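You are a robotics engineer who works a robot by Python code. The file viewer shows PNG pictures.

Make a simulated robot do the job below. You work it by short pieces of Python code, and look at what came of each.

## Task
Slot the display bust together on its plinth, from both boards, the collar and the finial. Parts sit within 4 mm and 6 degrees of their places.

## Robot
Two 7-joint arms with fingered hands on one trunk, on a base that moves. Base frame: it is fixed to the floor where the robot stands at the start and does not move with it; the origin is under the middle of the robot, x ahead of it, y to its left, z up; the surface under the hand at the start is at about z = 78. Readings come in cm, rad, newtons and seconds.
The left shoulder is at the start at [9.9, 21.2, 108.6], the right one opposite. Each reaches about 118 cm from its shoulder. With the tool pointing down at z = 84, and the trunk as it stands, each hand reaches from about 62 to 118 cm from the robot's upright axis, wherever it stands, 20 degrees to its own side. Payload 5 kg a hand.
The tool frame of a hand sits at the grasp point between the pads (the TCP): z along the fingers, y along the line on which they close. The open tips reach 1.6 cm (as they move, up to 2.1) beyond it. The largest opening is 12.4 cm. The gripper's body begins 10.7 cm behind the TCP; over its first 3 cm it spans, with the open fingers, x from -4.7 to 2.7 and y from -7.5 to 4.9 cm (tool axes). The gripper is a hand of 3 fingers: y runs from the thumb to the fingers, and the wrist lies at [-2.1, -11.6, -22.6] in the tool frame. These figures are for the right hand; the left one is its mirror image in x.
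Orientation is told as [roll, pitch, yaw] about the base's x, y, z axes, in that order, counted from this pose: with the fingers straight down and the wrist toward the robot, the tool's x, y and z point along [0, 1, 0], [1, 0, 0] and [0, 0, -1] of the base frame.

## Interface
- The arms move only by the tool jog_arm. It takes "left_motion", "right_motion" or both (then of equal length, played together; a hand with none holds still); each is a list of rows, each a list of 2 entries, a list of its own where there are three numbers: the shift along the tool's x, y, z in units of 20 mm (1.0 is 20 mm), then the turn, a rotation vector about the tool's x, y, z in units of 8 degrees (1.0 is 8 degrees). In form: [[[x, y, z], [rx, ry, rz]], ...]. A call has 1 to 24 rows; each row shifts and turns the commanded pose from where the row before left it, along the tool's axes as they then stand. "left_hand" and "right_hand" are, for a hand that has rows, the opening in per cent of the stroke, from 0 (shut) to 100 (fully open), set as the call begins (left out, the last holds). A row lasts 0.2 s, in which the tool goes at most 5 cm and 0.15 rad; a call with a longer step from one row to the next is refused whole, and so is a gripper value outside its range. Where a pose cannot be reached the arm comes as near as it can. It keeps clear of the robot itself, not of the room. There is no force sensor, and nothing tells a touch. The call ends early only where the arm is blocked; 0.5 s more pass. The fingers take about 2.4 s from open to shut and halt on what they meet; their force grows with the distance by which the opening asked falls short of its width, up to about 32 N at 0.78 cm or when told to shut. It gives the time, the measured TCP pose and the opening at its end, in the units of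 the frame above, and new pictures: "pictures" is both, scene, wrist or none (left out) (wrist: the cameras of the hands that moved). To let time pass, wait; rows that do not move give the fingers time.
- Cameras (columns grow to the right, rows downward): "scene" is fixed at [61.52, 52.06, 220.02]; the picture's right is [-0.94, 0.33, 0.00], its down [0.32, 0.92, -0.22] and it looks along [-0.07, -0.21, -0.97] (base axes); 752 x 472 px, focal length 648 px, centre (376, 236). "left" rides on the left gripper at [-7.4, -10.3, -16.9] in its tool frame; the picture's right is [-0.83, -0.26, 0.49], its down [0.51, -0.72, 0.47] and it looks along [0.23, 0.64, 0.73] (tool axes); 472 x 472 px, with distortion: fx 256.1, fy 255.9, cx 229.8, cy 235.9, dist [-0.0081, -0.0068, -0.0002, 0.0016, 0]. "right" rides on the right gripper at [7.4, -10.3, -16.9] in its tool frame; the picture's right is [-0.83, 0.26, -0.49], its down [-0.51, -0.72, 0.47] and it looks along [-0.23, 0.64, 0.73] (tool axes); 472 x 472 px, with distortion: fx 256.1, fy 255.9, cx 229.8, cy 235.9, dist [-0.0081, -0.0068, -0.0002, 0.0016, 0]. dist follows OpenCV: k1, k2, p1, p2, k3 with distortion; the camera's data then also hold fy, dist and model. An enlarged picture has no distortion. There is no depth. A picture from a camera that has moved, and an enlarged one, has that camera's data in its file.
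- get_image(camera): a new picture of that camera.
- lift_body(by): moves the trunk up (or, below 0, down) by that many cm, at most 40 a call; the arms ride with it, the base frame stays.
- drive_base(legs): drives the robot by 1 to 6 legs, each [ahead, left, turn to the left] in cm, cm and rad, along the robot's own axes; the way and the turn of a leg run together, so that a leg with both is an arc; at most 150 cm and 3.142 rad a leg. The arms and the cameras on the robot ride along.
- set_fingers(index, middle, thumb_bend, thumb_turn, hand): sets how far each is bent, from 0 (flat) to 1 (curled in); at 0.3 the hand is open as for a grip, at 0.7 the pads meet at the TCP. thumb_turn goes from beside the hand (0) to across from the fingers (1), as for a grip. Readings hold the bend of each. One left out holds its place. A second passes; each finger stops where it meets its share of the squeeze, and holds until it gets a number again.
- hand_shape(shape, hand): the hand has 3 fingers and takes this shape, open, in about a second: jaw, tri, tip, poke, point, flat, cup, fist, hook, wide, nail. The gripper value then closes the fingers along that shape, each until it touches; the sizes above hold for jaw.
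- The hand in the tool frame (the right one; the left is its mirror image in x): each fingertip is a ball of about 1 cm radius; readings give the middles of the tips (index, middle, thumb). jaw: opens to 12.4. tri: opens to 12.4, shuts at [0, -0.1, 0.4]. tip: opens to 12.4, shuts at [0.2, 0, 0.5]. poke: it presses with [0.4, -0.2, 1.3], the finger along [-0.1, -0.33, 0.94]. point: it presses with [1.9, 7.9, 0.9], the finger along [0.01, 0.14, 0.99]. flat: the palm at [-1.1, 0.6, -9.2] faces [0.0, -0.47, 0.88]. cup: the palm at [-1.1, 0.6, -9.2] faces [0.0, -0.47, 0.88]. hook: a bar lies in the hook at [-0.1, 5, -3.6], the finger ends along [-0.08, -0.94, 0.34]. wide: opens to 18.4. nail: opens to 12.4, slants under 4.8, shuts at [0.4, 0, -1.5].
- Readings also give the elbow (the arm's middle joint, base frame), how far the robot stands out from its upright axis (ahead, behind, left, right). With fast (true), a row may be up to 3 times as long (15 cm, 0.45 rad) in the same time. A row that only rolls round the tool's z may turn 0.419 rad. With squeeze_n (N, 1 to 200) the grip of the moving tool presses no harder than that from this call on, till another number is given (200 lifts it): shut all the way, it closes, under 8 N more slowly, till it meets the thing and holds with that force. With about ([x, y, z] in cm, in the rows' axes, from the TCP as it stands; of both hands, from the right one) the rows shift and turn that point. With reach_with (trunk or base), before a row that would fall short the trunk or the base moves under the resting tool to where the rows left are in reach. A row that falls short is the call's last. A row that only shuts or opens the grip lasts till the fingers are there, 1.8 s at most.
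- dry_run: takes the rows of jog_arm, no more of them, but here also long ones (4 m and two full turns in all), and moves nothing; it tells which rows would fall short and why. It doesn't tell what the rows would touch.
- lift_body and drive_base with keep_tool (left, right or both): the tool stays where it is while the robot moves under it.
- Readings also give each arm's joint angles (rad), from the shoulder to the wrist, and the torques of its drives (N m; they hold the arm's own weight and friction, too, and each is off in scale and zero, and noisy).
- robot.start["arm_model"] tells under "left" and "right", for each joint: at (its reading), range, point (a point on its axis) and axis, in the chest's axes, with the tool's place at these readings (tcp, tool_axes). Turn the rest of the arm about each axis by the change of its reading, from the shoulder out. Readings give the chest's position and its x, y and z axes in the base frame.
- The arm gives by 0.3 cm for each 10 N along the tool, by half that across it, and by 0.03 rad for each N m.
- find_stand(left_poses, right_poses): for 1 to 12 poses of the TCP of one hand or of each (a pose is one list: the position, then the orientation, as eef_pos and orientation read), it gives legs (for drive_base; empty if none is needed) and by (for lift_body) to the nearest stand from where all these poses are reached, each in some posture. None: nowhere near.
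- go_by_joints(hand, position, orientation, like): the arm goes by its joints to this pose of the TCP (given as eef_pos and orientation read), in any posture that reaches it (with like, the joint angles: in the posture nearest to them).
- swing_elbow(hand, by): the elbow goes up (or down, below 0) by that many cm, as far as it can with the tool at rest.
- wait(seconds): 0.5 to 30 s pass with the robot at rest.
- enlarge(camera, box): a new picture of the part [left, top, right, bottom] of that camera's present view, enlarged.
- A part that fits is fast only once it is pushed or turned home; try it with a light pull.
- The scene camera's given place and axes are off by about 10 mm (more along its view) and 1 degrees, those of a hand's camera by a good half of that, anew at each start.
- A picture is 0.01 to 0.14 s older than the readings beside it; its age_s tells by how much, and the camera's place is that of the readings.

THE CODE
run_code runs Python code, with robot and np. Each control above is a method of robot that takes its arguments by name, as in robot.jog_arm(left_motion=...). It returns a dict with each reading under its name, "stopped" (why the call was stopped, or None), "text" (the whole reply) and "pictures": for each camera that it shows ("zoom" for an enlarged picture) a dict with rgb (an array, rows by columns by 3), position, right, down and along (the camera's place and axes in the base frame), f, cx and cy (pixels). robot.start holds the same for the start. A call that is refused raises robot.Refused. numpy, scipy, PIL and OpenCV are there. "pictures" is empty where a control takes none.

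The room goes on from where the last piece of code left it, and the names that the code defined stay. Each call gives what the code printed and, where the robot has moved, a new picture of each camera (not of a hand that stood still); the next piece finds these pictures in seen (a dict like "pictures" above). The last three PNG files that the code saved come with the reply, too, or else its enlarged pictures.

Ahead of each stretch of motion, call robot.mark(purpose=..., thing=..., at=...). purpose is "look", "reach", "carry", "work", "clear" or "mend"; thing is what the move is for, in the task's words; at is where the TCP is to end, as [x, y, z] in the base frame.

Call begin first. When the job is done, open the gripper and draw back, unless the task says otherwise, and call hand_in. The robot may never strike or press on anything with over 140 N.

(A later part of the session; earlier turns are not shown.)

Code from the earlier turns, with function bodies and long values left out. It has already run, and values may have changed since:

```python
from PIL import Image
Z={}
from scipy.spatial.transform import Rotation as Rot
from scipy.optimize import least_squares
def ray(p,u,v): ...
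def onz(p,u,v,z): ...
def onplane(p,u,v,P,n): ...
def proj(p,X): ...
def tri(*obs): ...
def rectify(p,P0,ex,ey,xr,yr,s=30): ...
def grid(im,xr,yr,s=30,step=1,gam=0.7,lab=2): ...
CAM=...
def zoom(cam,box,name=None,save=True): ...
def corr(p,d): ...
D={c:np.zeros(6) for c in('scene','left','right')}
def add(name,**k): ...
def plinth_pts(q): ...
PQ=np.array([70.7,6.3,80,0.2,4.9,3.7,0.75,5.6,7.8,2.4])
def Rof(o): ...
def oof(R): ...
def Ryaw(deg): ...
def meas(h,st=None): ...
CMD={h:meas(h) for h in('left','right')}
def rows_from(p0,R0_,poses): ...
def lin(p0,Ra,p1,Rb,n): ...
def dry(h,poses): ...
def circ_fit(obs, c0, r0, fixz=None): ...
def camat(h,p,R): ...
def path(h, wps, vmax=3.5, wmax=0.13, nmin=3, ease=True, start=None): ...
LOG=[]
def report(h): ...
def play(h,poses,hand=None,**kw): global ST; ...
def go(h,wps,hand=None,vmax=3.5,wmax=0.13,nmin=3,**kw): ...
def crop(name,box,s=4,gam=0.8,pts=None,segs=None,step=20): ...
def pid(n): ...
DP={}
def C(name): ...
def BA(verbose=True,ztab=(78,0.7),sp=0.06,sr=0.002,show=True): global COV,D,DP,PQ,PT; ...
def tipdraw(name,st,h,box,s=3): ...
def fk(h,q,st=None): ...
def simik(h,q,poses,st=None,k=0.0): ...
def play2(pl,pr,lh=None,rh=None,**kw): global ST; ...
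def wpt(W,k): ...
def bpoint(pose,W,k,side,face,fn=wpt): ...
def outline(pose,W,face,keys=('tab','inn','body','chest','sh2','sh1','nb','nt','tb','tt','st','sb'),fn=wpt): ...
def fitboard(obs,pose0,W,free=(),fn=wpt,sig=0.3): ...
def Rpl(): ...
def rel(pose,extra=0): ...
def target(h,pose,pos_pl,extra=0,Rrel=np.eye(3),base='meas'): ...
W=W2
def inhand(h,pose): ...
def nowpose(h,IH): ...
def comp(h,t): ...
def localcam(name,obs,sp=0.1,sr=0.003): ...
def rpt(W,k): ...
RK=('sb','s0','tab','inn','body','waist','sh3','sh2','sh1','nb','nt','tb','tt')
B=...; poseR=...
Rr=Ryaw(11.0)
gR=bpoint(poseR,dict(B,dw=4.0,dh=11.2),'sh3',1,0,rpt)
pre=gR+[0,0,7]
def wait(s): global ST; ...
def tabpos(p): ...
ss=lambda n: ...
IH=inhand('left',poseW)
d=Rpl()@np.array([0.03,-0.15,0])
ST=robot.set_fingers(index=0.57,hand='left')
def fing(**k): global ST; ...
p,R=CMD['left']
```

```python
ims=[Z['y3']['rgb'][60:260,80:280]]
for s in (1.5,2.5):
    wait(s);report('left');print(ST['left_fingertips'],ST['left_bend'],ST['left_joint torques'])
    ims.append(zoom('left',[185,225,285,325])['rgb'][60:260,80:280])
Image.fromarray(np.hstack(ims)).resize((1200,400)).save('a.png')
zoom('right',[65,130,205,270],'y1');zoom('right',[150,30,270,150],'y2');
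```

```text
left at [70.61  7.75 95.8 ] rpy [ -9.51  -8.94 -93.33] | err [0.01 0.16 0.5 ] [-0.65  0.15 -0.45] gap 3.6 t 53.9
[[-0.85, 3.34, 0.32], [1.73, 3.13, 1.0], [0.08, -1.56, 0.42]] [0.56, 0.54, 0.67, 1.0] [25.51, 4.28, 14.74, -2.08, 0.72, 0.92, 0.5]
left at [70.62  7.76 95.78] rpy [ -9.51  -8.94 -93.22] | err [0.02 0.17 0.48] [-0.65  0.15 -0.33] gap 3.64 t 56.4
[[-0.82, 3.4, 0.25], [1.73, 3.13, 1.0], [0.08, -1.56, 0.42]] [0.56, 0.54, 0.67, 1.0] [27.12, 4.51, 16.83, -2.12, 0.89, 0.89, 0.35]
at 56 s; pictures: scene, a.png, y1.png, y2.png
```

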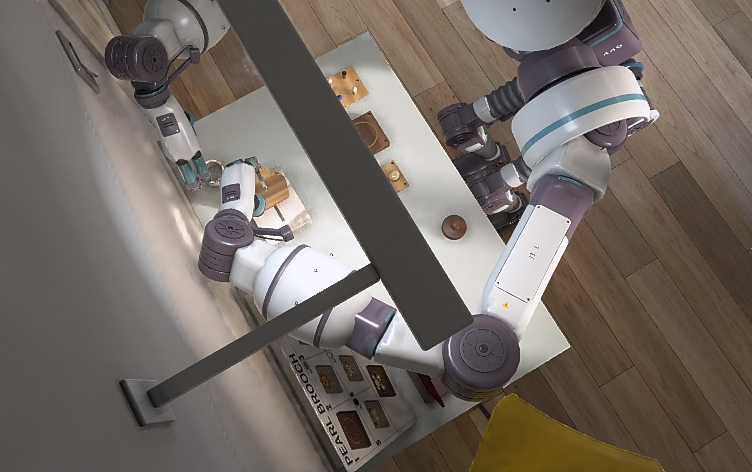

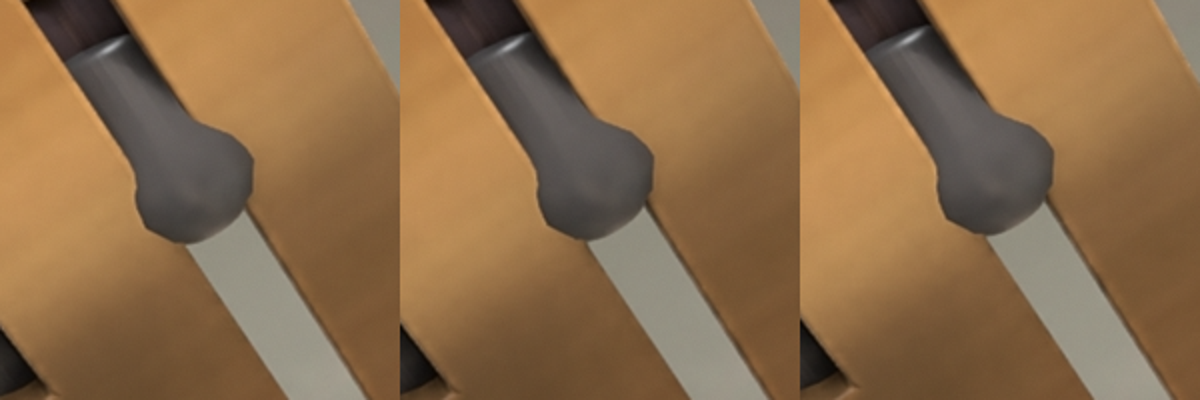

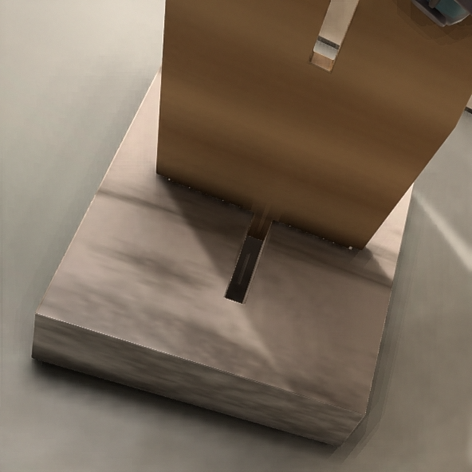

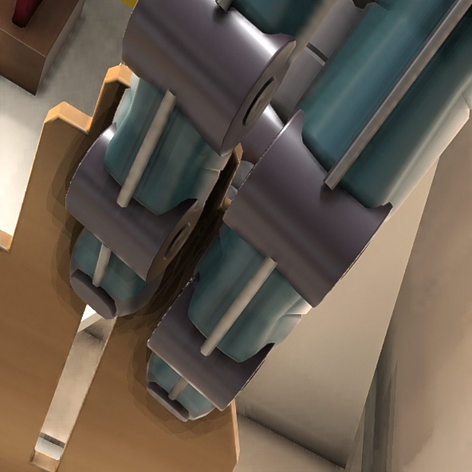

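```python
p,R=CMD['left'];d=Rpl()@np.array([0,0.25,0])
robot.mark(purpose='mend',thing='wooden board',at=list(p+d-[0,0,0.8]))
play('left',[(p+d*z/0.8-[0,0,z],R) for z in (0.2,0.4,0.6,0.8,0.8)])
print(ST['left_fingertips'],ST['left_bend'],ST['left_joint torques'])
zoom('right',[65,130,205,270],'y1');zoom('left',[185,225,285,325],'y3');zoom('right',[150,30,270,150],'y2');
```

```text
left at [70.6   7.93 95.58] rpy [ -9.4   -9.85 -93.16] | err [0.05 0.09 1.08] [-1.57  0.09 -0.26] gap 3.76 t 57.8
[[-0.85, 3.53, 0.18], [1.68, 3.2, 0.97], [0.08, -1.56, 0.42]] [0.55, 0.53, 0.67, 1.0] [21.23, 6.07, 11.02, -2.01, -0.69, -0.01, 0.35]
at 58 s; pictures: scene, y1.png, y3.png, y2.png
```

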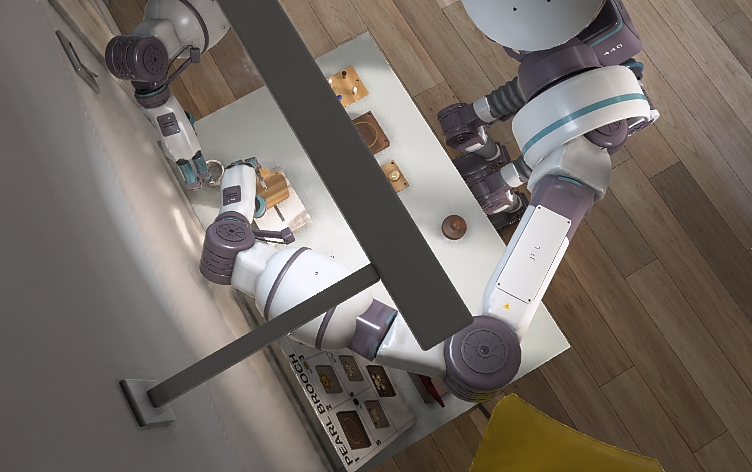

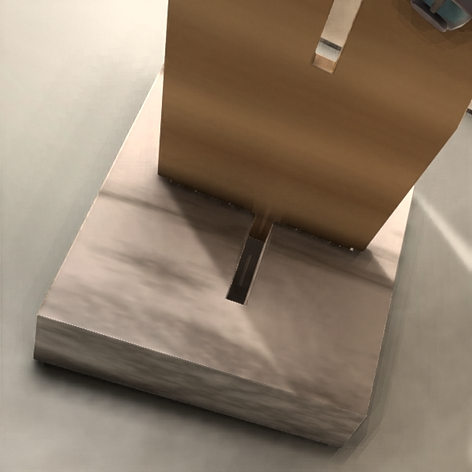

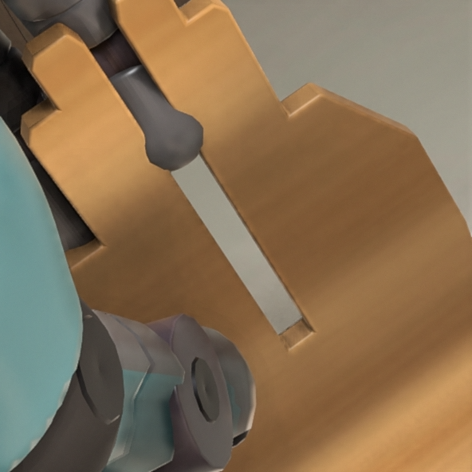

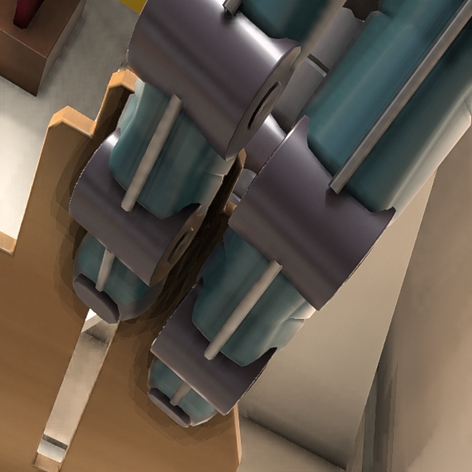

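```python
p=zoom('scene',[212,165,337,245],'sp',save=False)
a=Z['p4']['rgb'][:,380:700];b=p['rgb'][:,380:700]
Image.fromarray(np.hstack([a,b,(a//2+b//2)])).save('a.png')
print(ST['right_eef_pos'],ST['right_orientation'])
```

```text
[81.12, -5.95, 91.01] [0.0, -0.003, 1.536]
at 58 s; pictures: a.png
```

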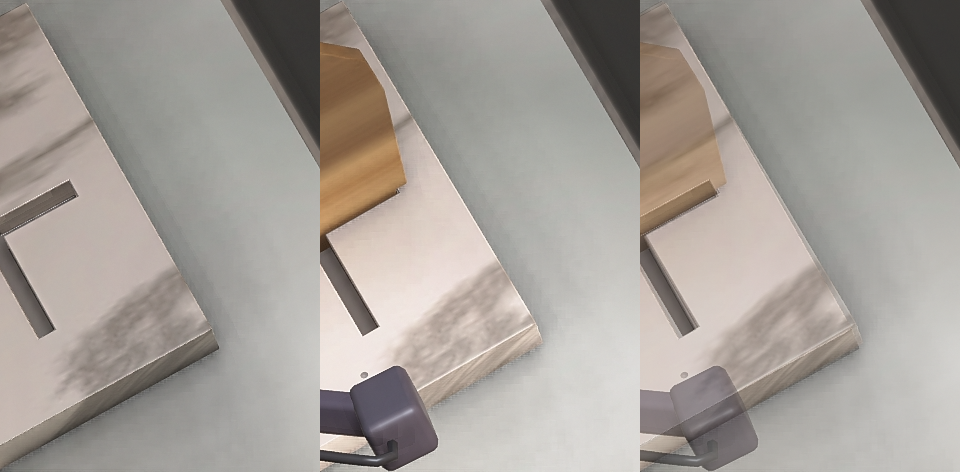

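```python
fing(index=0.46,hand='left')
zoom('right',[65,130,205,270],'y1');zoom('left',[175,205,275,305],'y3');zoom('right',[150,30,270,150],'y2');
```

```text
left at [70.58  7.89 95.33] rpy [ -9.51  -9.85 -93.28] | err [0.03 0.05 0.83] [-1.56  0.2  -0.39] gap 3.85 t 58.7
None [[-0.87, 3.65, 0.12], [1.68, 3.2, 0.97], [0.08, -1.56, 0.42]] [0.55, 0.53, 0.67, 1.0] [22.44, 6.09, 10.1, -1.39, -0.53, 0.28, 0.33]
at 59 s; pictures: scene, y1.png, y3.png, y2.png
```

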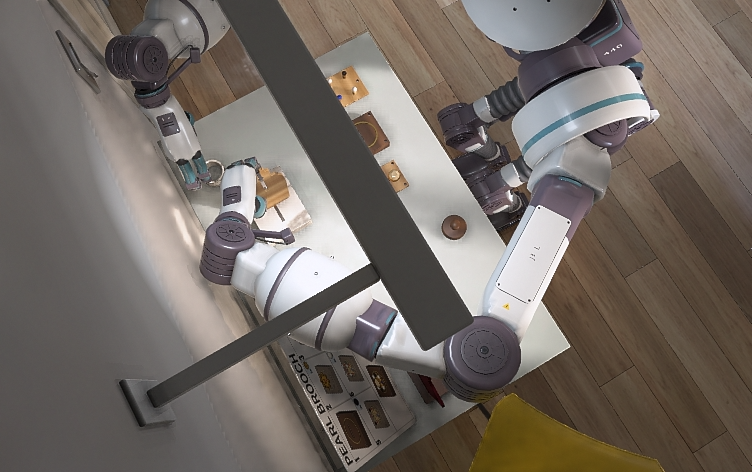

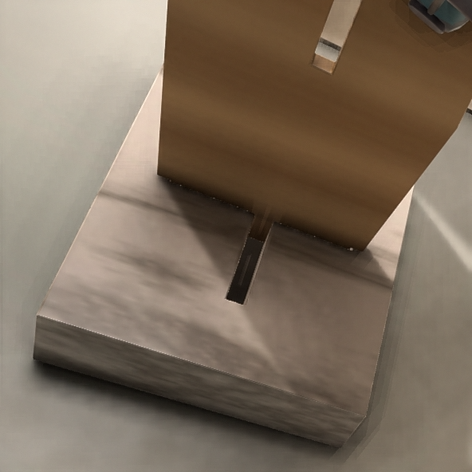

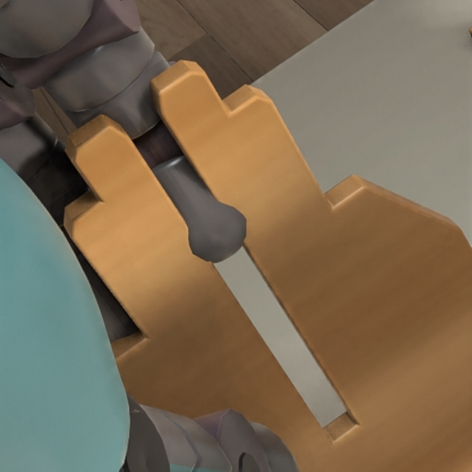

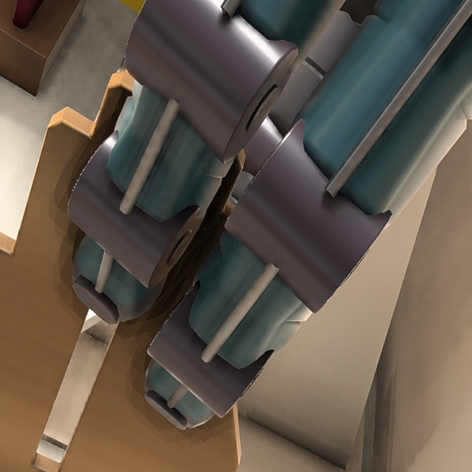

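```python
def force(h,tau0,st=None,pt=None):
    st=st or ST;t,R,P,Ax=fk(h,st[h+'_joint angles'],st);t=t if pt is None else pt
    J=np.cross(Ax,(t-P)/100);dt=np.array(st[h+'_joint torques'])-np.array(tau0)
    F,res_,*_=np.linalg.lstsq(J,dt,rcond=None);return Rpl().T@F,dt-J@F
tau0=[29.35,0.98,18.92,-4.65,1.24,0.58,0.35]
for st in LOG[-10:]: print(st['time_s'],st['left_eef_pos'][2],*force('left',tau0,st))
```

```text
46.7 97.6 [0. 0. 0.] [0. 0. 0. 0. 0. 0. 0.]
48.2 96.12 [-0.35 -0.4  -8.35] [ 0.45  0.44 -0.53 -0.29  0.07 -0.48 -0.07]
49.1 95.65 [ 0.27  0.04 -3.55] [ 0.57  0.38 -0.59 -0.08 -0.17 -0.25 -0.01]
49.8 95.79 [-4.1   1.49 -5.91] [ 0.91  0.23 -0.85  0.37 -0.55  0.33 -0.04]
51.1 95.79 [-2.01  1.02 -7.01] [ 1.39  0.45 -1.46  0.3  -0.37  0.32  0.06]
52.4 95.82 [-1.1  -5.37 -6.34] [ 1.25  0.7  -1.25 -0.02 -0.46 -0.31  0.  ]
53.9 95.8 [-2.13 -4.27 -7.69] [ 1.    0.33 -1.08  0.17 -0.21  0.23  0.21]
56.4 95.78 [-2.38 -4.86 -4.65] [ 0.78  0.32 -0.69  0.21 -0.59  0.03 -0.02]
57.8 95.58 [ -1.38  -6.27 -15.34] [ 1.25  0.98 -1.23 -0.33 -0.56 -0.88  0.26]
58.7 95.33 [ -2.3   -5.68 -14.73] [ 2.2   1.12 -2.31 -0.03 -0.56 -0.35  0.19]
at 59 s; pictures: none, as the robot has not moved
```

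```python
p,R=CMD['left']
robot.mark(purpose='mend',thing='wooden board',at=list(p-[0,0,1.2]))
play('left',[(p-[0,0,z],R) for z in (0.25,0.5,0.75,1.0,1.2,1.2)])
print(ST['left_fingertips'],ST['left_bend'],force('left',tau0))
zoom('right',[65,130,205,270],'y1');zoom('left',[175,205,275,305],'y3');zoom('right',[150,30,270,150],'y2');
```

```text
left at [70.72  8.07 95.17] rpy [ -9.68 -11.17 -92.99] | err [0.17 0.23 1.87] [-2.87  0.43 -0.13] gap 4.03 t 60.4
[[-0.77, 3.75, -0.1], [1.7, 3.24, 0.93], [0.08, -1.56, 0.42]] [0.55, 0.52, 0.67, 1.0] (array([ -6.46,  -5.9 , -26.24]), array([ 3.12,  1.14, -2.97,  0.63, -1.7 ,  0.11, -0.03]))
at 60 s; pictures: scene, left, y1.png, y3.png, y2.png
```

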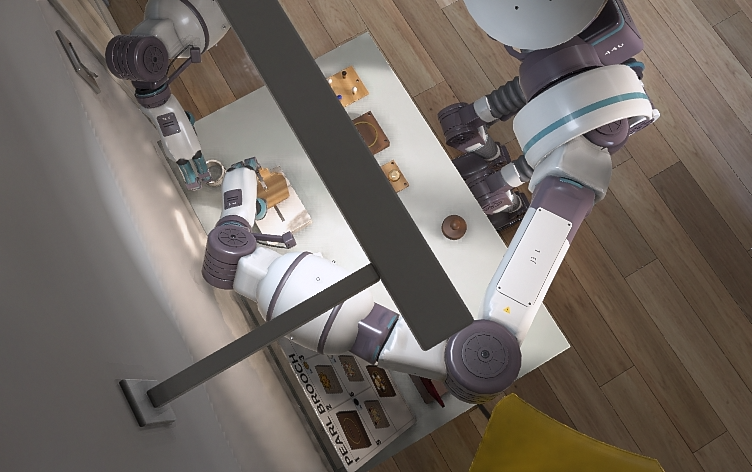

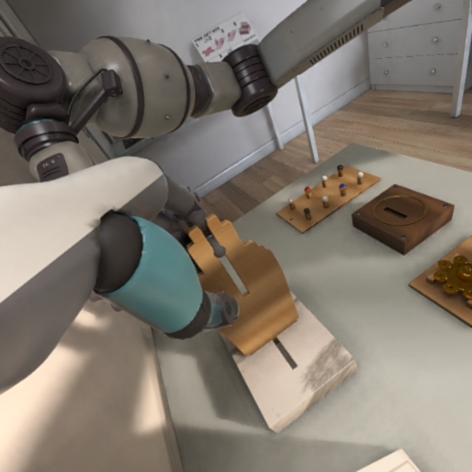

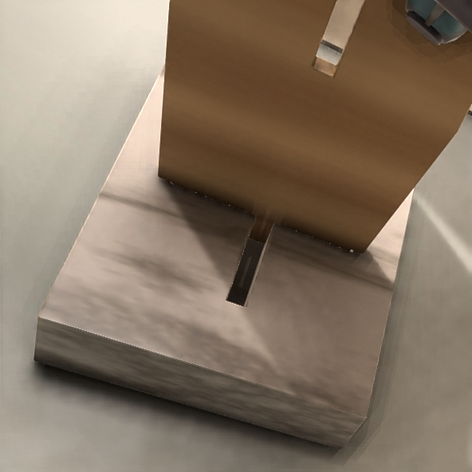

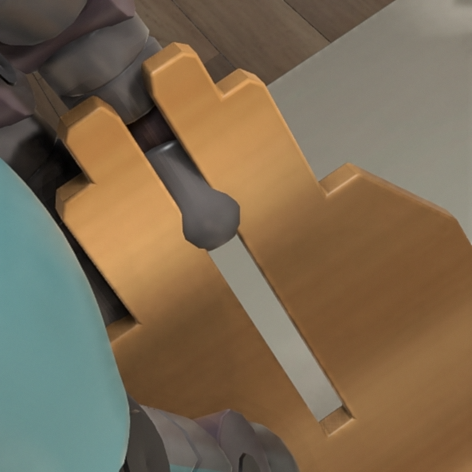

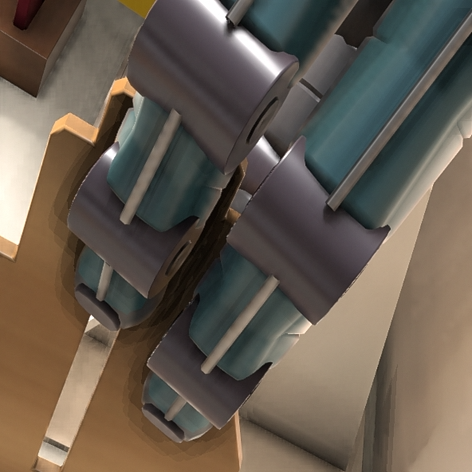

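```python
pm,Rm=meas('left');pad=pm+Rm@np.array([-0.8,3.3,0.0]);print(pad,Rpl().T@(pad-PQ[:3]))
def about(pose,pt,rv):
    Q=Rot.from_rotvec(rv).as_matrix();return pt+Q@(pose[0]-pt),Q@pose[1]
ps=[about(CMD['left'],pad,np.deg2rad([0,0,a])) for a in (1.5,4,7,10,13,16,19,21,22)]
print(dry('left',ps).split('\n')[0])
robot.mark(purpose='mend',thing='wooden board',at=list(ps[-1][0]))
play('left',ps)
print(ST['left_fingertips'],ST['left_bend'],force('left',tau0))
zoom('right',[65,130,205,270],'y1');zoom('left',[175,205,275,305],'y3');zoom('right',[150,30,270,150],'y2');
```

```text
[69.76  4.9  95.94] [-0.02 -1.32 15.06]
every row is in reach
left at [69.4   7.86 93.48] rpy [ -9.17  -8.37 -70.99] | err [ 0.   -0.06  0.18] [-0.01 -0.24 -0.05] gap 5.06 t 62.7
[[-0.83, 4.81, 0.23], [1.52, 2.01, 0.96], [0.08, -1.56, 0.42]] [0.46, 0.61, 0.67, 1.0] (array([ 4.21, -4.65, -7.82]), array([-0.58,  0.22,  0.69, -0.61,  0.34, -1.14,  0.03]))
at 63 s; pictures: scene, left, y1.png, y3.png, y2.png
```

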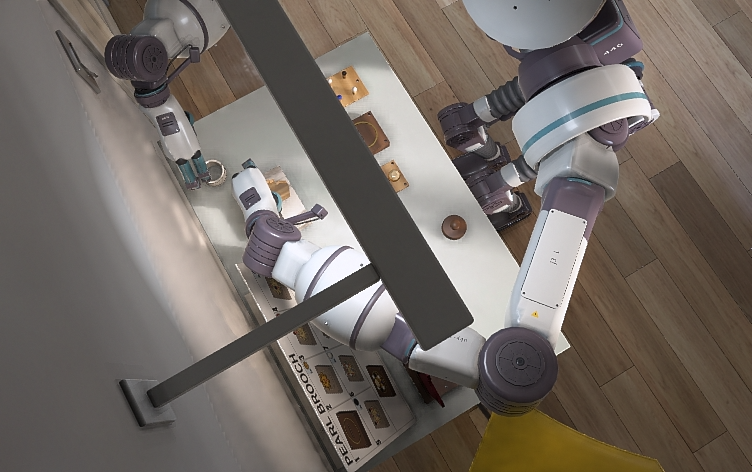

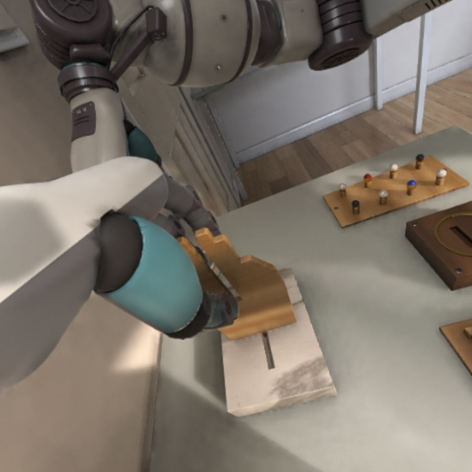

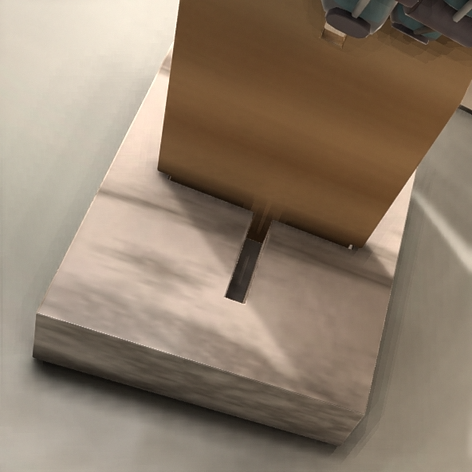

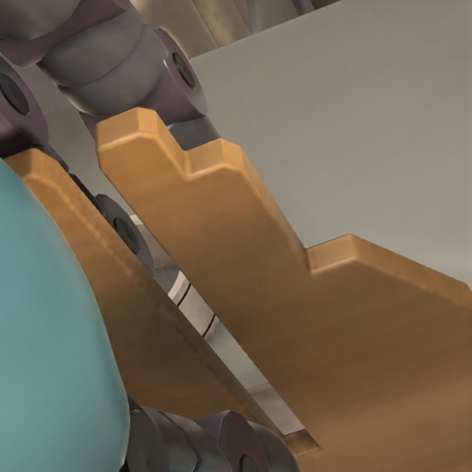

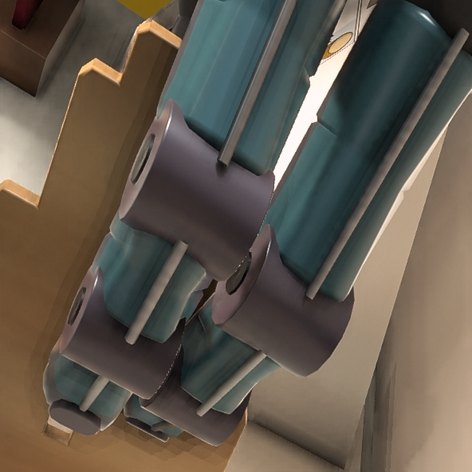

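```python
zoom('left',[205,255,365,415],'y5');zoom('right',[100,30,280,210],'y6');zoom('left',[160,215,300,355],'y7');
```

```text
at 63 s; pictures: y5.png, y6.png, y7.png
```

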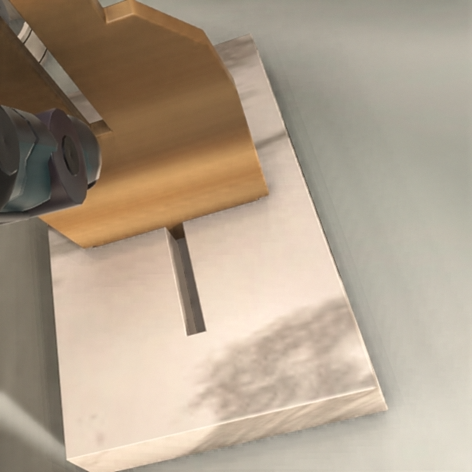

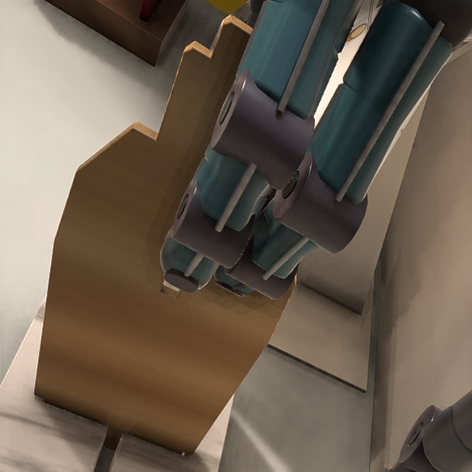

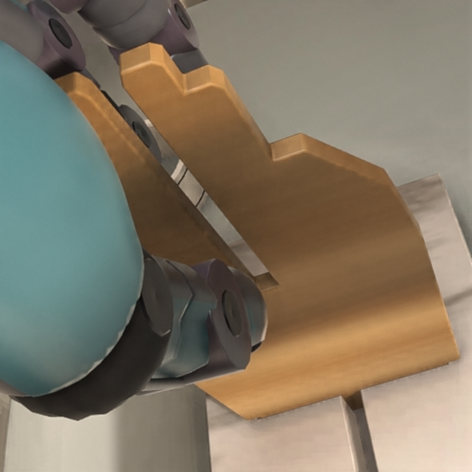

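```python
PQ0=PQ.copy()
def refit_plinth(obsd,sp=0.07,sr=0.002):
    global PQ
    names=list(obsd);ids=sorted({pid(n) for n in names if CAM[n]!='scene'})
    def f(x):
        q=PQ.copy();q[[0,1,3]]=x[:3];P=plinth_pts(q);r=[]
        for n in names:
            d=D[CAM[n]]+(x[3+6*ids.index(pid(n)):][:6] if CAM[n]!='scene' else 0)
            r.append((proj(corr(Z[n],d),[P[k] for k in obsd[n]])-np.array(list(obsd[n].values()),float)).ravel())
        return np.r_[np.concatenate(r),x[3:]/np.tile([sp]*3+[sr]*3,len(ids))]
    s=least_squares(f,np.r_[PQ[[0,1,3]],np.zeros(6*len(ids))],loss='soft_l1',f_scale=1.5)
    PQ=PQ.copy();PQ[[0,1,3]]=s.x[:3]
    for i,k in enumerate(ids): DP[k]=s.x[3+6*i:9+6*i]
    print('plinth',PQ[:3],np.rad2deg(PQ[3]),'max res',np.abs(s.fun).max())
refit_plinth({'y1':dict(Pnm=(36,313),Bnm=(32,357),Pfm=(362,417),Lmn=(224,297),Lmf=(244,304)),'y5':dict(Pnm=(252,34),Pnp=(381,388),Bnp=(388,409),Pfp=(66,459),Lpf=(186,336),Lpn=(207,332))})
ob=[('y1','body',-1,-1,(158,170)),('y1','body',1,-1,(364,249)),('y6','sh2',-1,-1,(76,171)),('y6','sh1',-1,-1,(134,129)),('y6','nt',-1,-1,(186,50)),('y6','tt',-1,-1,(223,22)),
('y7','body',-1,1,(460,358)),('y7','body',1,1,(245,420)),('y7','nb',-1,1,(275,160)),('y7','sh1',-1,1,(307,150)),('y7','tb',-1,1,(186,94)),('y7','sb',-1,1,(280,286)),('y7','sh2',-1,1,(392,184))]
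poseW,_=fitboard(ob,np.r_[PQ[:3],0,0,PQ[3]],W);rel(poseW)
p,R=meas('left');print('tips in plinth frame',[Rpl().T@(p+R@np.array(t)-PQ[:3]) for t in ST['left_fingertips']])
```

```text
plinth [69.48  6.17 80.88] 11.70041200925082 max res 2.491448820047708
rms 1.4072819452987269 [(('y6', 'nt', -1, -1), [-4.0, -1.6]), (('y6', 'tt', -1, -1), [3.1, -0.1])]
sd [0.02 0.03 0.02 0.18 0.11 0.39]
in plinth frame: pos [0.01 0.09 0.09] rot deg [-3.79 -0.37 -0.1 ]
tips in plinth frame [array([ 0.03, -3.17, 13.21]), array([ 1.88, -0.3 , 11.72]), array([ 0.09,  3.14, 11.95])]
at 63 s; pictures: none, as the robot has not moved
```

```python
p,R=CMD['left'];d=Rpl()@np.array([0,-0.8,0])
R2=Ryaw(-71)
robot.mark(purpose='clear',thing='wooden board',at=list(p+d+[0,0,9.5]))
play('left',[(p+[0,0,0.1],R),(p+[0,0,0.15],R),(p+[0,0,0.2]+d*0.4,R),(p+[0,0,0.8]+d,R),(p+[0,0,2.5]+d,R)]+lin(p+[0,0,2.5]+d,R,p+[0,0,9.5]+d,Rof(np.deg2rad([-5,-5,-69])),3),hand=45)
print(ST['left_fingertips'])
zoom('right',[65,20,305,270],'y6');
```

```text
left at [ 69.62   7.27 102.78] rpy [ -5.04  -5.16 -69.04] | err [ 0.06  0.13 -0.02] [-0.16 -0.02 -0.05] gap 5.37 t 64.9
[[-0.8, 3.71, 0.55], [1.59, 3.85, 0.47], [0.02, -3.91, 0.37]]
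at 65 s; pictures: scene, left, y6.png
```

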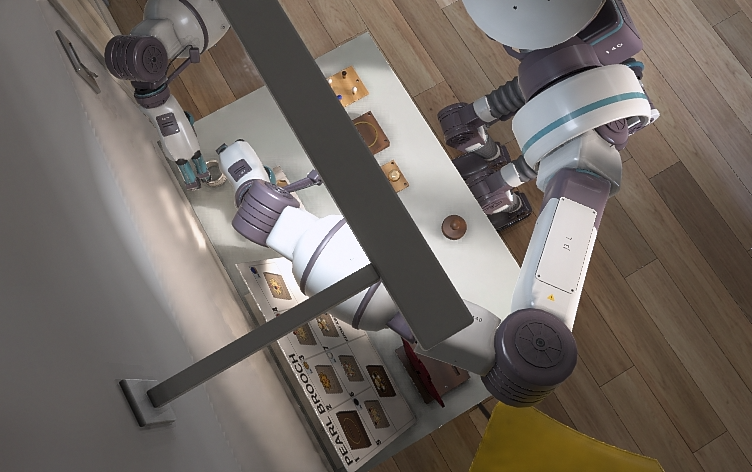

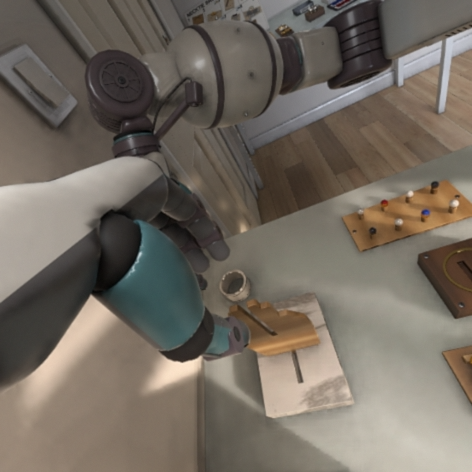

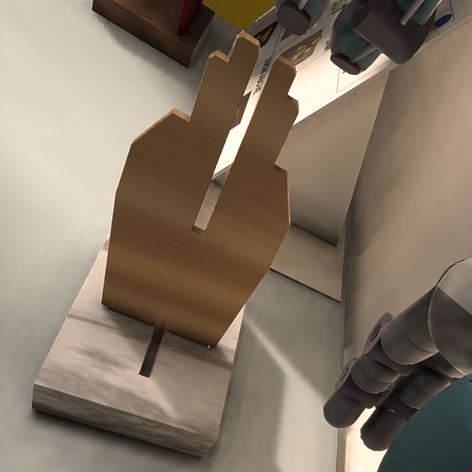

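```python
zoom('left',[232,280,322,370],'A1');zoom('right',[130,25,240,135],'A2');zoom('left',[230,280,370,420],'A3');
```

```text
at 65 s; pictures: A1.png, A2.png, A3.png
```

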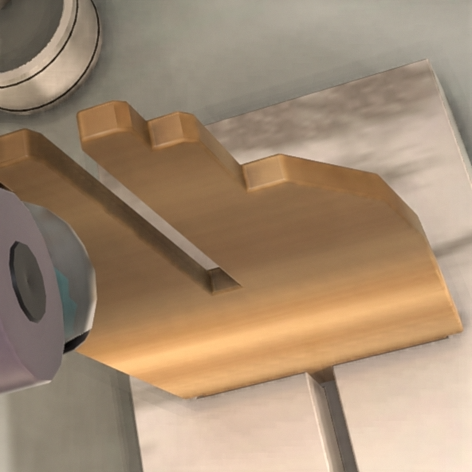

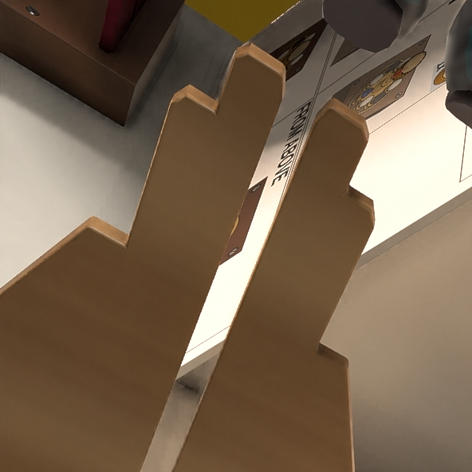

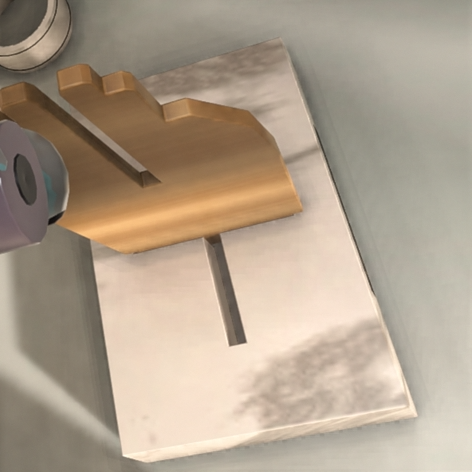

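```python
zoom('right',[65,130,205,270],'A4');
```

```text
at 65 s; pictures: A4.png
```

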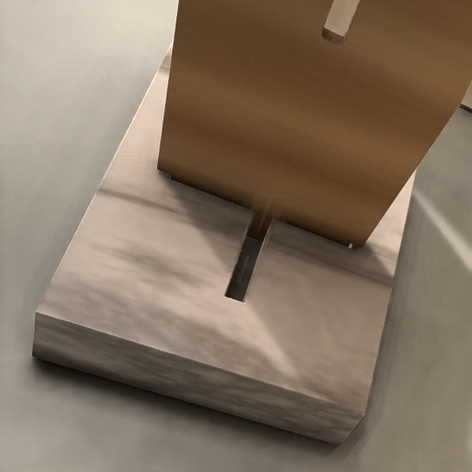

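```python
refit_plinth({'A4':dict(Pnm=(35,312),Bnm=(32,356),Pfm=(362,416),Lmn=(224,296),Lmf=(244,303)),'A3':dict(Pnm=(281,37),Pnp=(410,404),Bnp=(417,417),Pfp=(122,456),Lpf=(228,347),Lpn=(248,343))})
obW=[('A4','body',-1,-1,(157,168)),('A4','body',1,-1,(364,246)),('A4','sb',-1,-1,(319,39)),('A4','sb',1,-1,(342,47)),('A2','sh1',-1,-1,(90,226)),('A2','nb',-1,-1,(126,248)),('A2','nb',1,-1,(318,351)),('A2','sh1',1,-1,(345,367)),('A2','tb',-1,-1,(216,114)),('A2','tb',1,-1,(347,191)),
('A1','body',-1,1,(464,330)),('A1','body',1,1,(186,399)),('A1','nb',-1,1,(247,191)),('A1','sh1',-1,1,(287,181)),('A1','tb',-1,1,(153,148)),('A1','sb',-1,1,(242,287)),('A1','sb',1,1,(212,295)),('A1','sh2',-1,1,(385,201))]
poseW,W3=fitboard(obW,np.r_[PQ[:3],0,0,PQ[3]],W,['eh','nh','nw','tnw','ew'],sig=0.1);rel(poseW);print({k:round(float(v),2) for k,v in W3.items()})
W=W3
wps=[([66,12,105],Ryaw(-58)),([56,30,106],Ryaw(-20)),([51.5,50,105],Ryaw(8)),(pre+[0,0,3],Rr),(pre,Rr)]
robot.mark(purpose='reach',thing='red board',at=list(pre))
go('left',wps,hand=32,vmax=4)
print(ST['left_elbow'])
zoom('left',[185,230,335,380],'B1');zoom('scene',[385,325,490,415],'B2');
```

```text
plinth [69.46  6.21 80.88] 11.637757474934155 max res 2.427773499468799
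rms 1.3820152481534278 [(('A4', 'sb', -1, -1), [1.9, -2.9]), (('A1', 'sh2', -1, 1), [1.9, -2.7])]
sd [0.02 0.02 0.03 0.11 0.09 0.3 ]
in plinth frame: pos [-0.03  0.08  0.06] rot deg [-3.65  0.1   0.43]
{'tw': 3.46, 'td': 1.8, 'bw': 3.97, 'cw': 4.58, 'ch': 8.29, 'dw': 4.37, 'dh': 11.45, 'ew': 2.95, 'eh': 13.92, 'nw': 2.18, 'nh': 17.11, 'tnw': 1.38, 'top': 18.18, 'sw': 0.35, 'sh': 8.41, 't': 0.55}
left at [50.94 55.34 98.34] rpy [ 0.11  0.06 11.12] | err [0.09 0.12 0.05] [0.1  0.08 0.12] gap 3.97 t 68.7
[7.18, 66.43, 92.52]
at 69 s; pictures: scene, left, B1.png, B2.png
```

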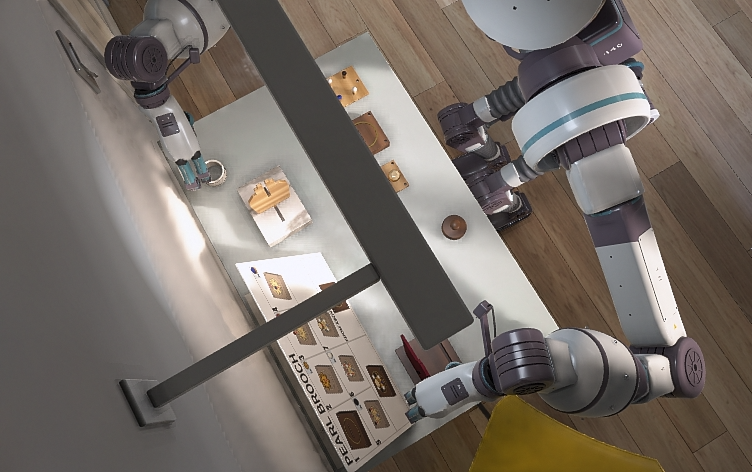

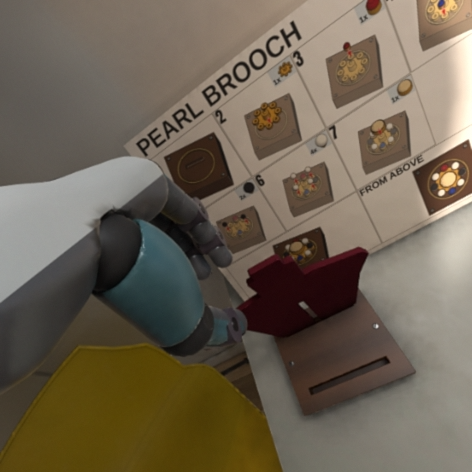

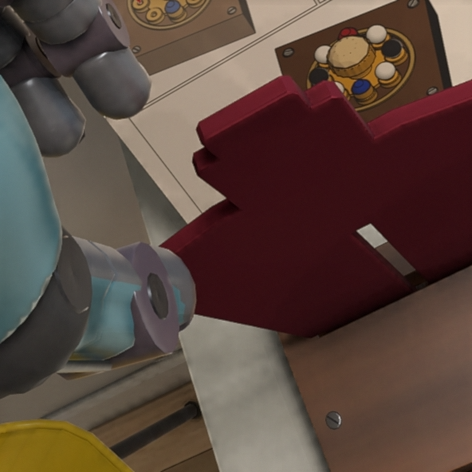

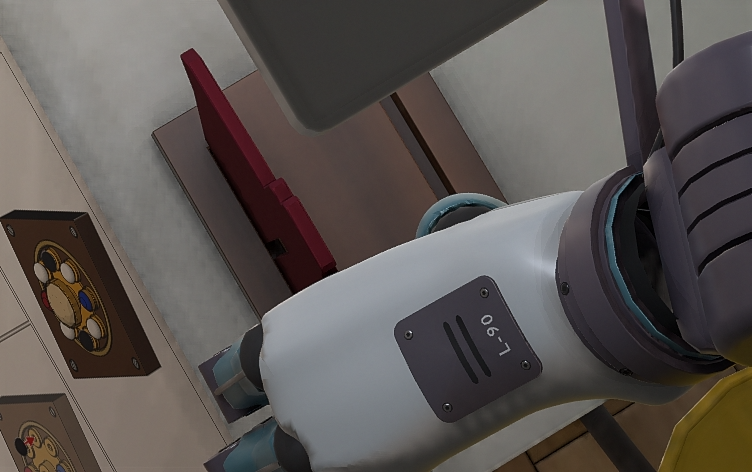

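```python
zoom('scene',[212,165,337,245],'B3');zoom('left',[235,235,385,385],'B4',save=False)
B.update(eh=W['eh'],nh=W['nh'],nw=W['nw'],tnw=W['tnw'])
a=crop('B1',(0,0,472,472),1.6,gam=0.5,segs=[outline(poseR,B,1,RK,rpt)],step=0);b=crop('B4',(0,0,472,472),1.6,gam=0.5,segs=[outline(poseR,B,1,RK,rpt)],step=0)
Image.fromarray(np.hstack([a,b])).save('a.png')
crop('B3',(130,0,620,472),2,segs=[outline(poseW,W,1),outline(poseW,W,-1)],pts=list(plinth_pts(PQ).values()),step=0).save('b.png')
```

```text
at 69 s; pictures: B3.png, a.png, b.png
```

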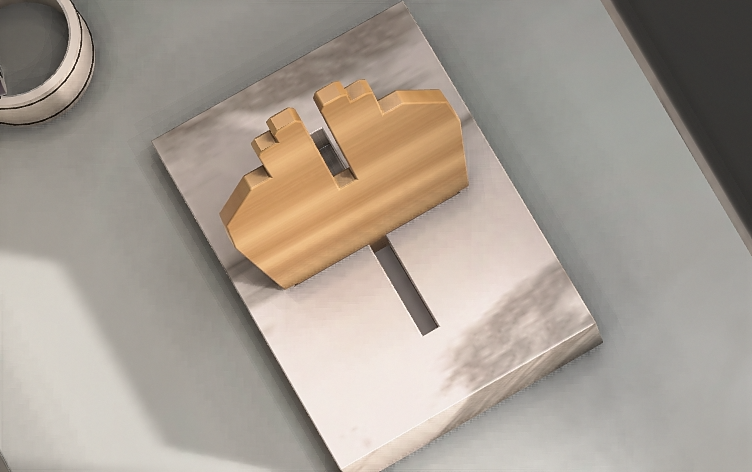

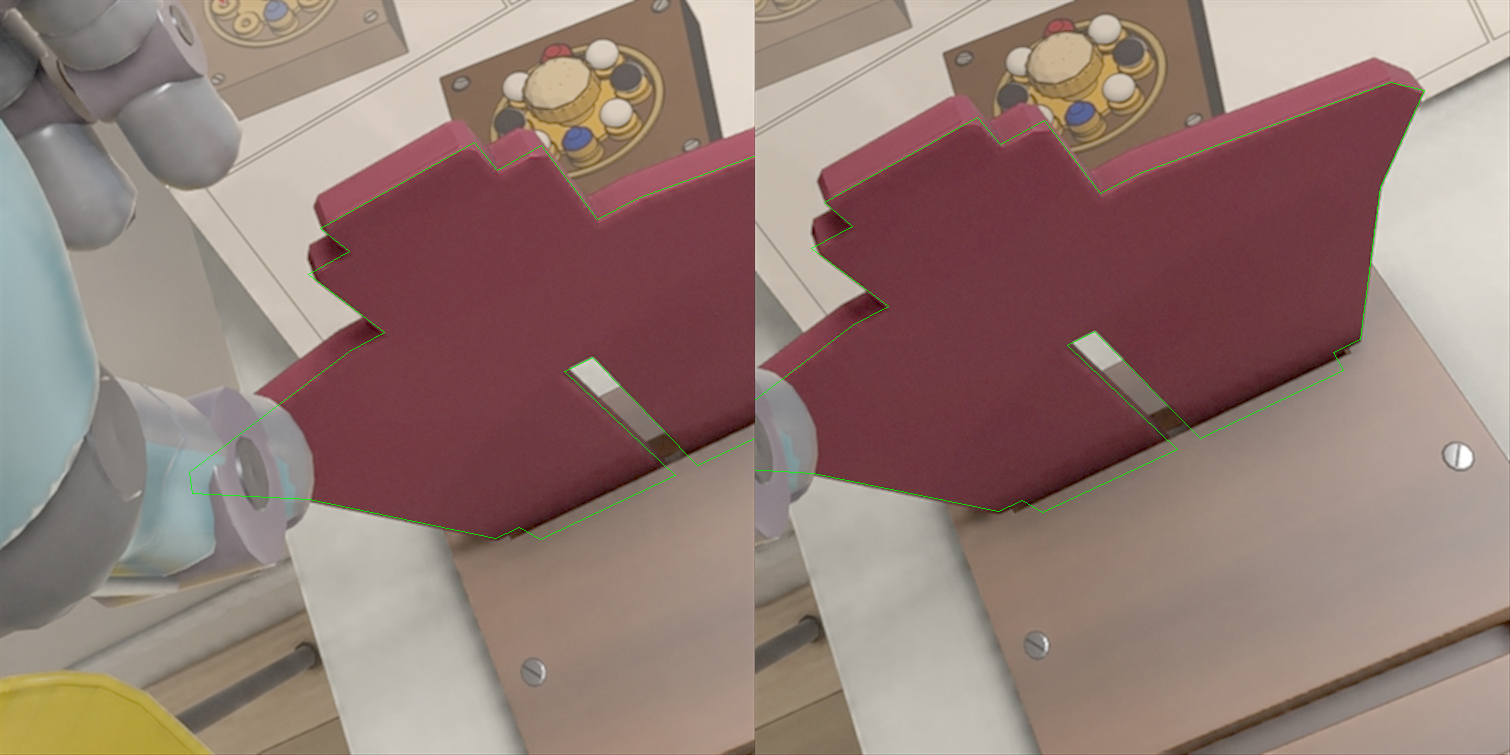

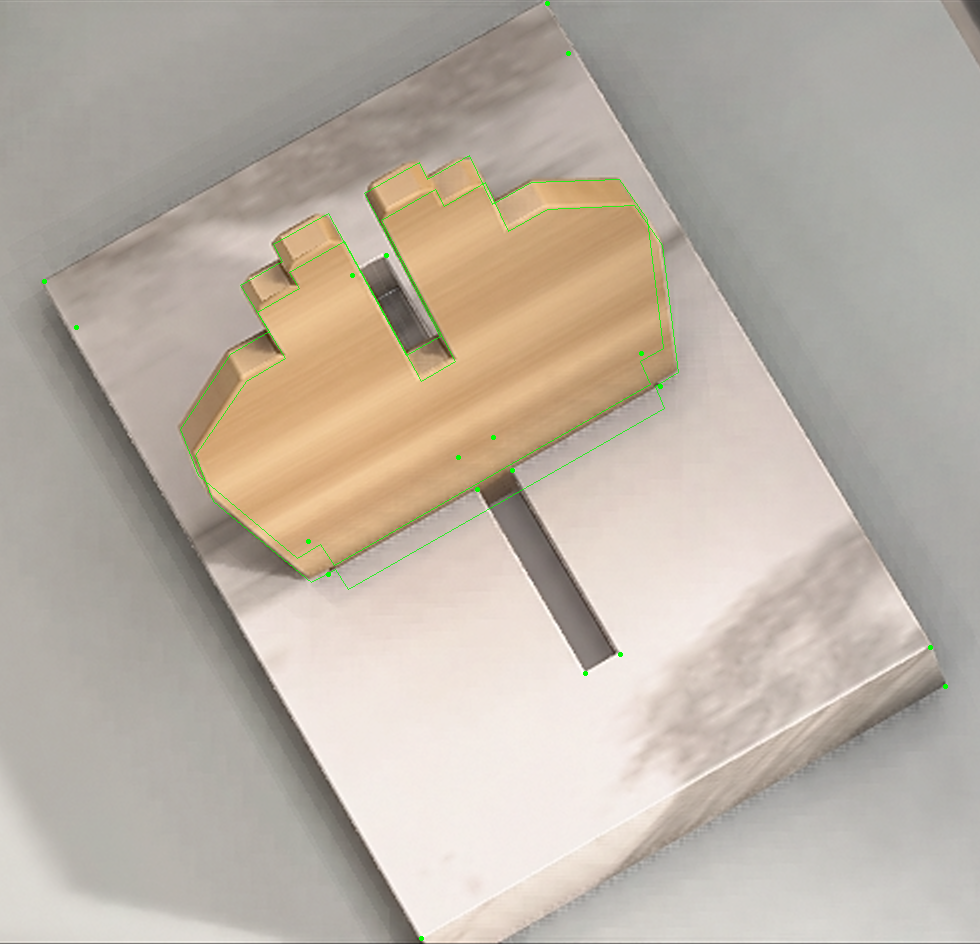

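```python
g=gR-np.array([0.05,0.08,0.05])
robot.mark(purpose='reach',thing='red board',at=list(g))
go('left',[(g,Rr)],hand=22,vmax=1.8)
p,R=meas('left');Rb=Rot.from_rotvec(poseR[3:]).as_matrix()
print('board frame: tips',[Rb.T@(p+R@np.array(t)-poseR[:3]) for t in ST['left_fingertips']])
play('left',[CMD['left']],hand=0,squeeze_n=25)
print(ST['left_fingertips'],ST['left_bend'])
zoom('left',[185,190,385,390],'B5');
crop('B5',(0,0,472,472),1.6,gam=0.5,segs=[outline(poseR,B,1,RK,rpt)],step=0).save('a.png')
```

```text
left at [50.83 55.25 91.41] rpy [ 0.23  0.06 11.12] | err [0.03 0.11 0.17] [0.21 0.1  0.12] gap 2.68 t 70.2
board frame: tips [array([ 3.23, -2.26, 10.79]), array([ 5.54, -2.28, 10.79]), array([ 4.03,  2.39, 11.04])]
left at [50.84 55.25 91.46] rpy [ 0.23  0.06 11.12] | err [0.04 0.11 0.22] [0.21 0.1  0.12] gap 0.24 t 71.7
[[-0.87, 0.87, 0.53], [1.56, 0.9, 0.51], [0.02, -1.49, 0.39]] [0.7, 0.7, 0.68, 1.0]
at 72 s; pictures: scene, left, B5.png, a.png
```

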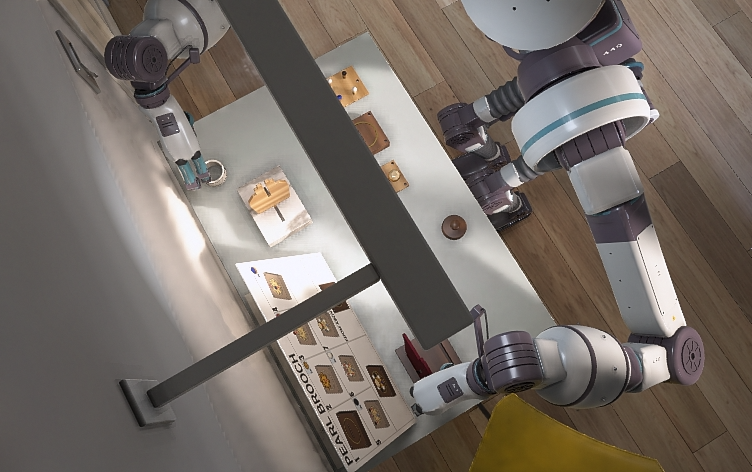

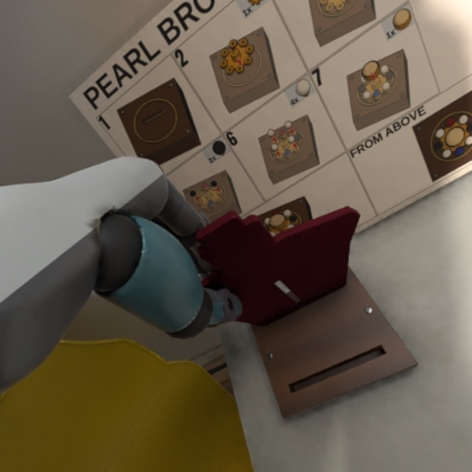

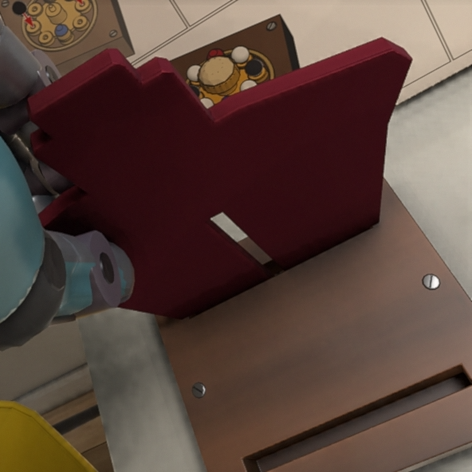

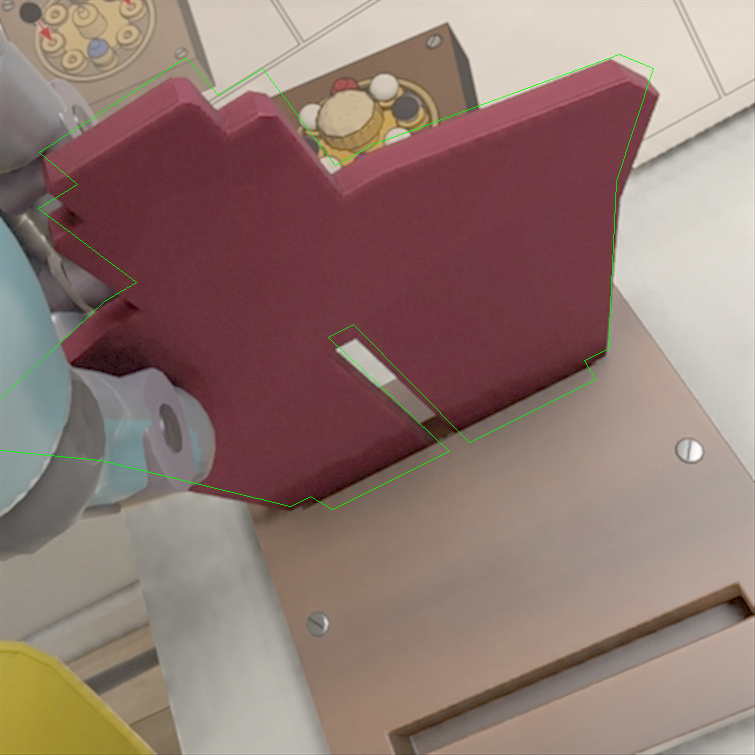

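```python
p,R=CMD['left'];yawP=np.rad2deg(PQ[3])
hov=PQ[:3]+Rpl()@np.array([0,4.6,18.2+1.8+1.5+11.3]);print(hov)
pl=[(p+[0,0,0.6],R),(p+[0,0,1.8],R),(p+[0,0,3.5],R)]
pl+=path('left',[(p+[0,-0.5,8],R),([55,40,110],Ryaw(11.3)),([62,25,114.5],Ryaw(yawP)),(hov+[-0.5,2,0.5],Ryaw(yawP)),(hov,Ryaw(yawP))],start=pl[-1],vmax=3.6)
print(len(pl),robot.dry_run(left_motion=rows_from(*CMD['left'],pl[:24]))['text'])
for (q,P),(pp,_) in list(zip(simik('left',ST['left_joint angles'],pl),pl))[::3]: print(pp,'elbow',P[3],q)
```

```text
[ 68.53  10.71 113.68]
21 every row is in reach
left fingertips at the last pose, as now bent (base frame): [[69.5, 10.1, 113.3], [69.2, 12.4, 113.3], [67.1, 10.5, 113.4]]
[50.8  55.14 91.84] elbow [ 4.33 64.56 88.52] [ 0.26  1.07  0.88  2.28  1.14 -1.63  0.44]
[50.8  54.93 96.54] elbow [ 6.2  66.01 91.51] [ 0.3   1.14  0.92  2.26  1.22 -1.69  0.48]
[ 52.39  49.08 103.32] elbow [ 10.03  68.61 100.56] [ 0.37  1.35  0.87  2.28  1.34 -1.69  0.69]
[ 54.72  41.06 109.17] elbow [ 13.53  68.84 113.91] [ 0.4   1.64  0.82  2.28  1.49 -1.58  0.93]
[ 58.6   32.29 112.31] elbow [ 18.16  64.9  126.78] [ 0.32  1.94  0.83  2.24  1.58 -1.42  1.12]
[ 62.8   23.36 114.44] elbow [ 24.    58.21 135.72] [ 0.22  2.2   0.9   2.15  1.65 -1.32  1.27]
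[ 67.25  14.28 114.2 ] elbow [ 30.38  50.34 140.72] [ 0.12  2.43  0.95  2.04  1.67 -1.25  1.38]
at 72 s; pictures: scene
```

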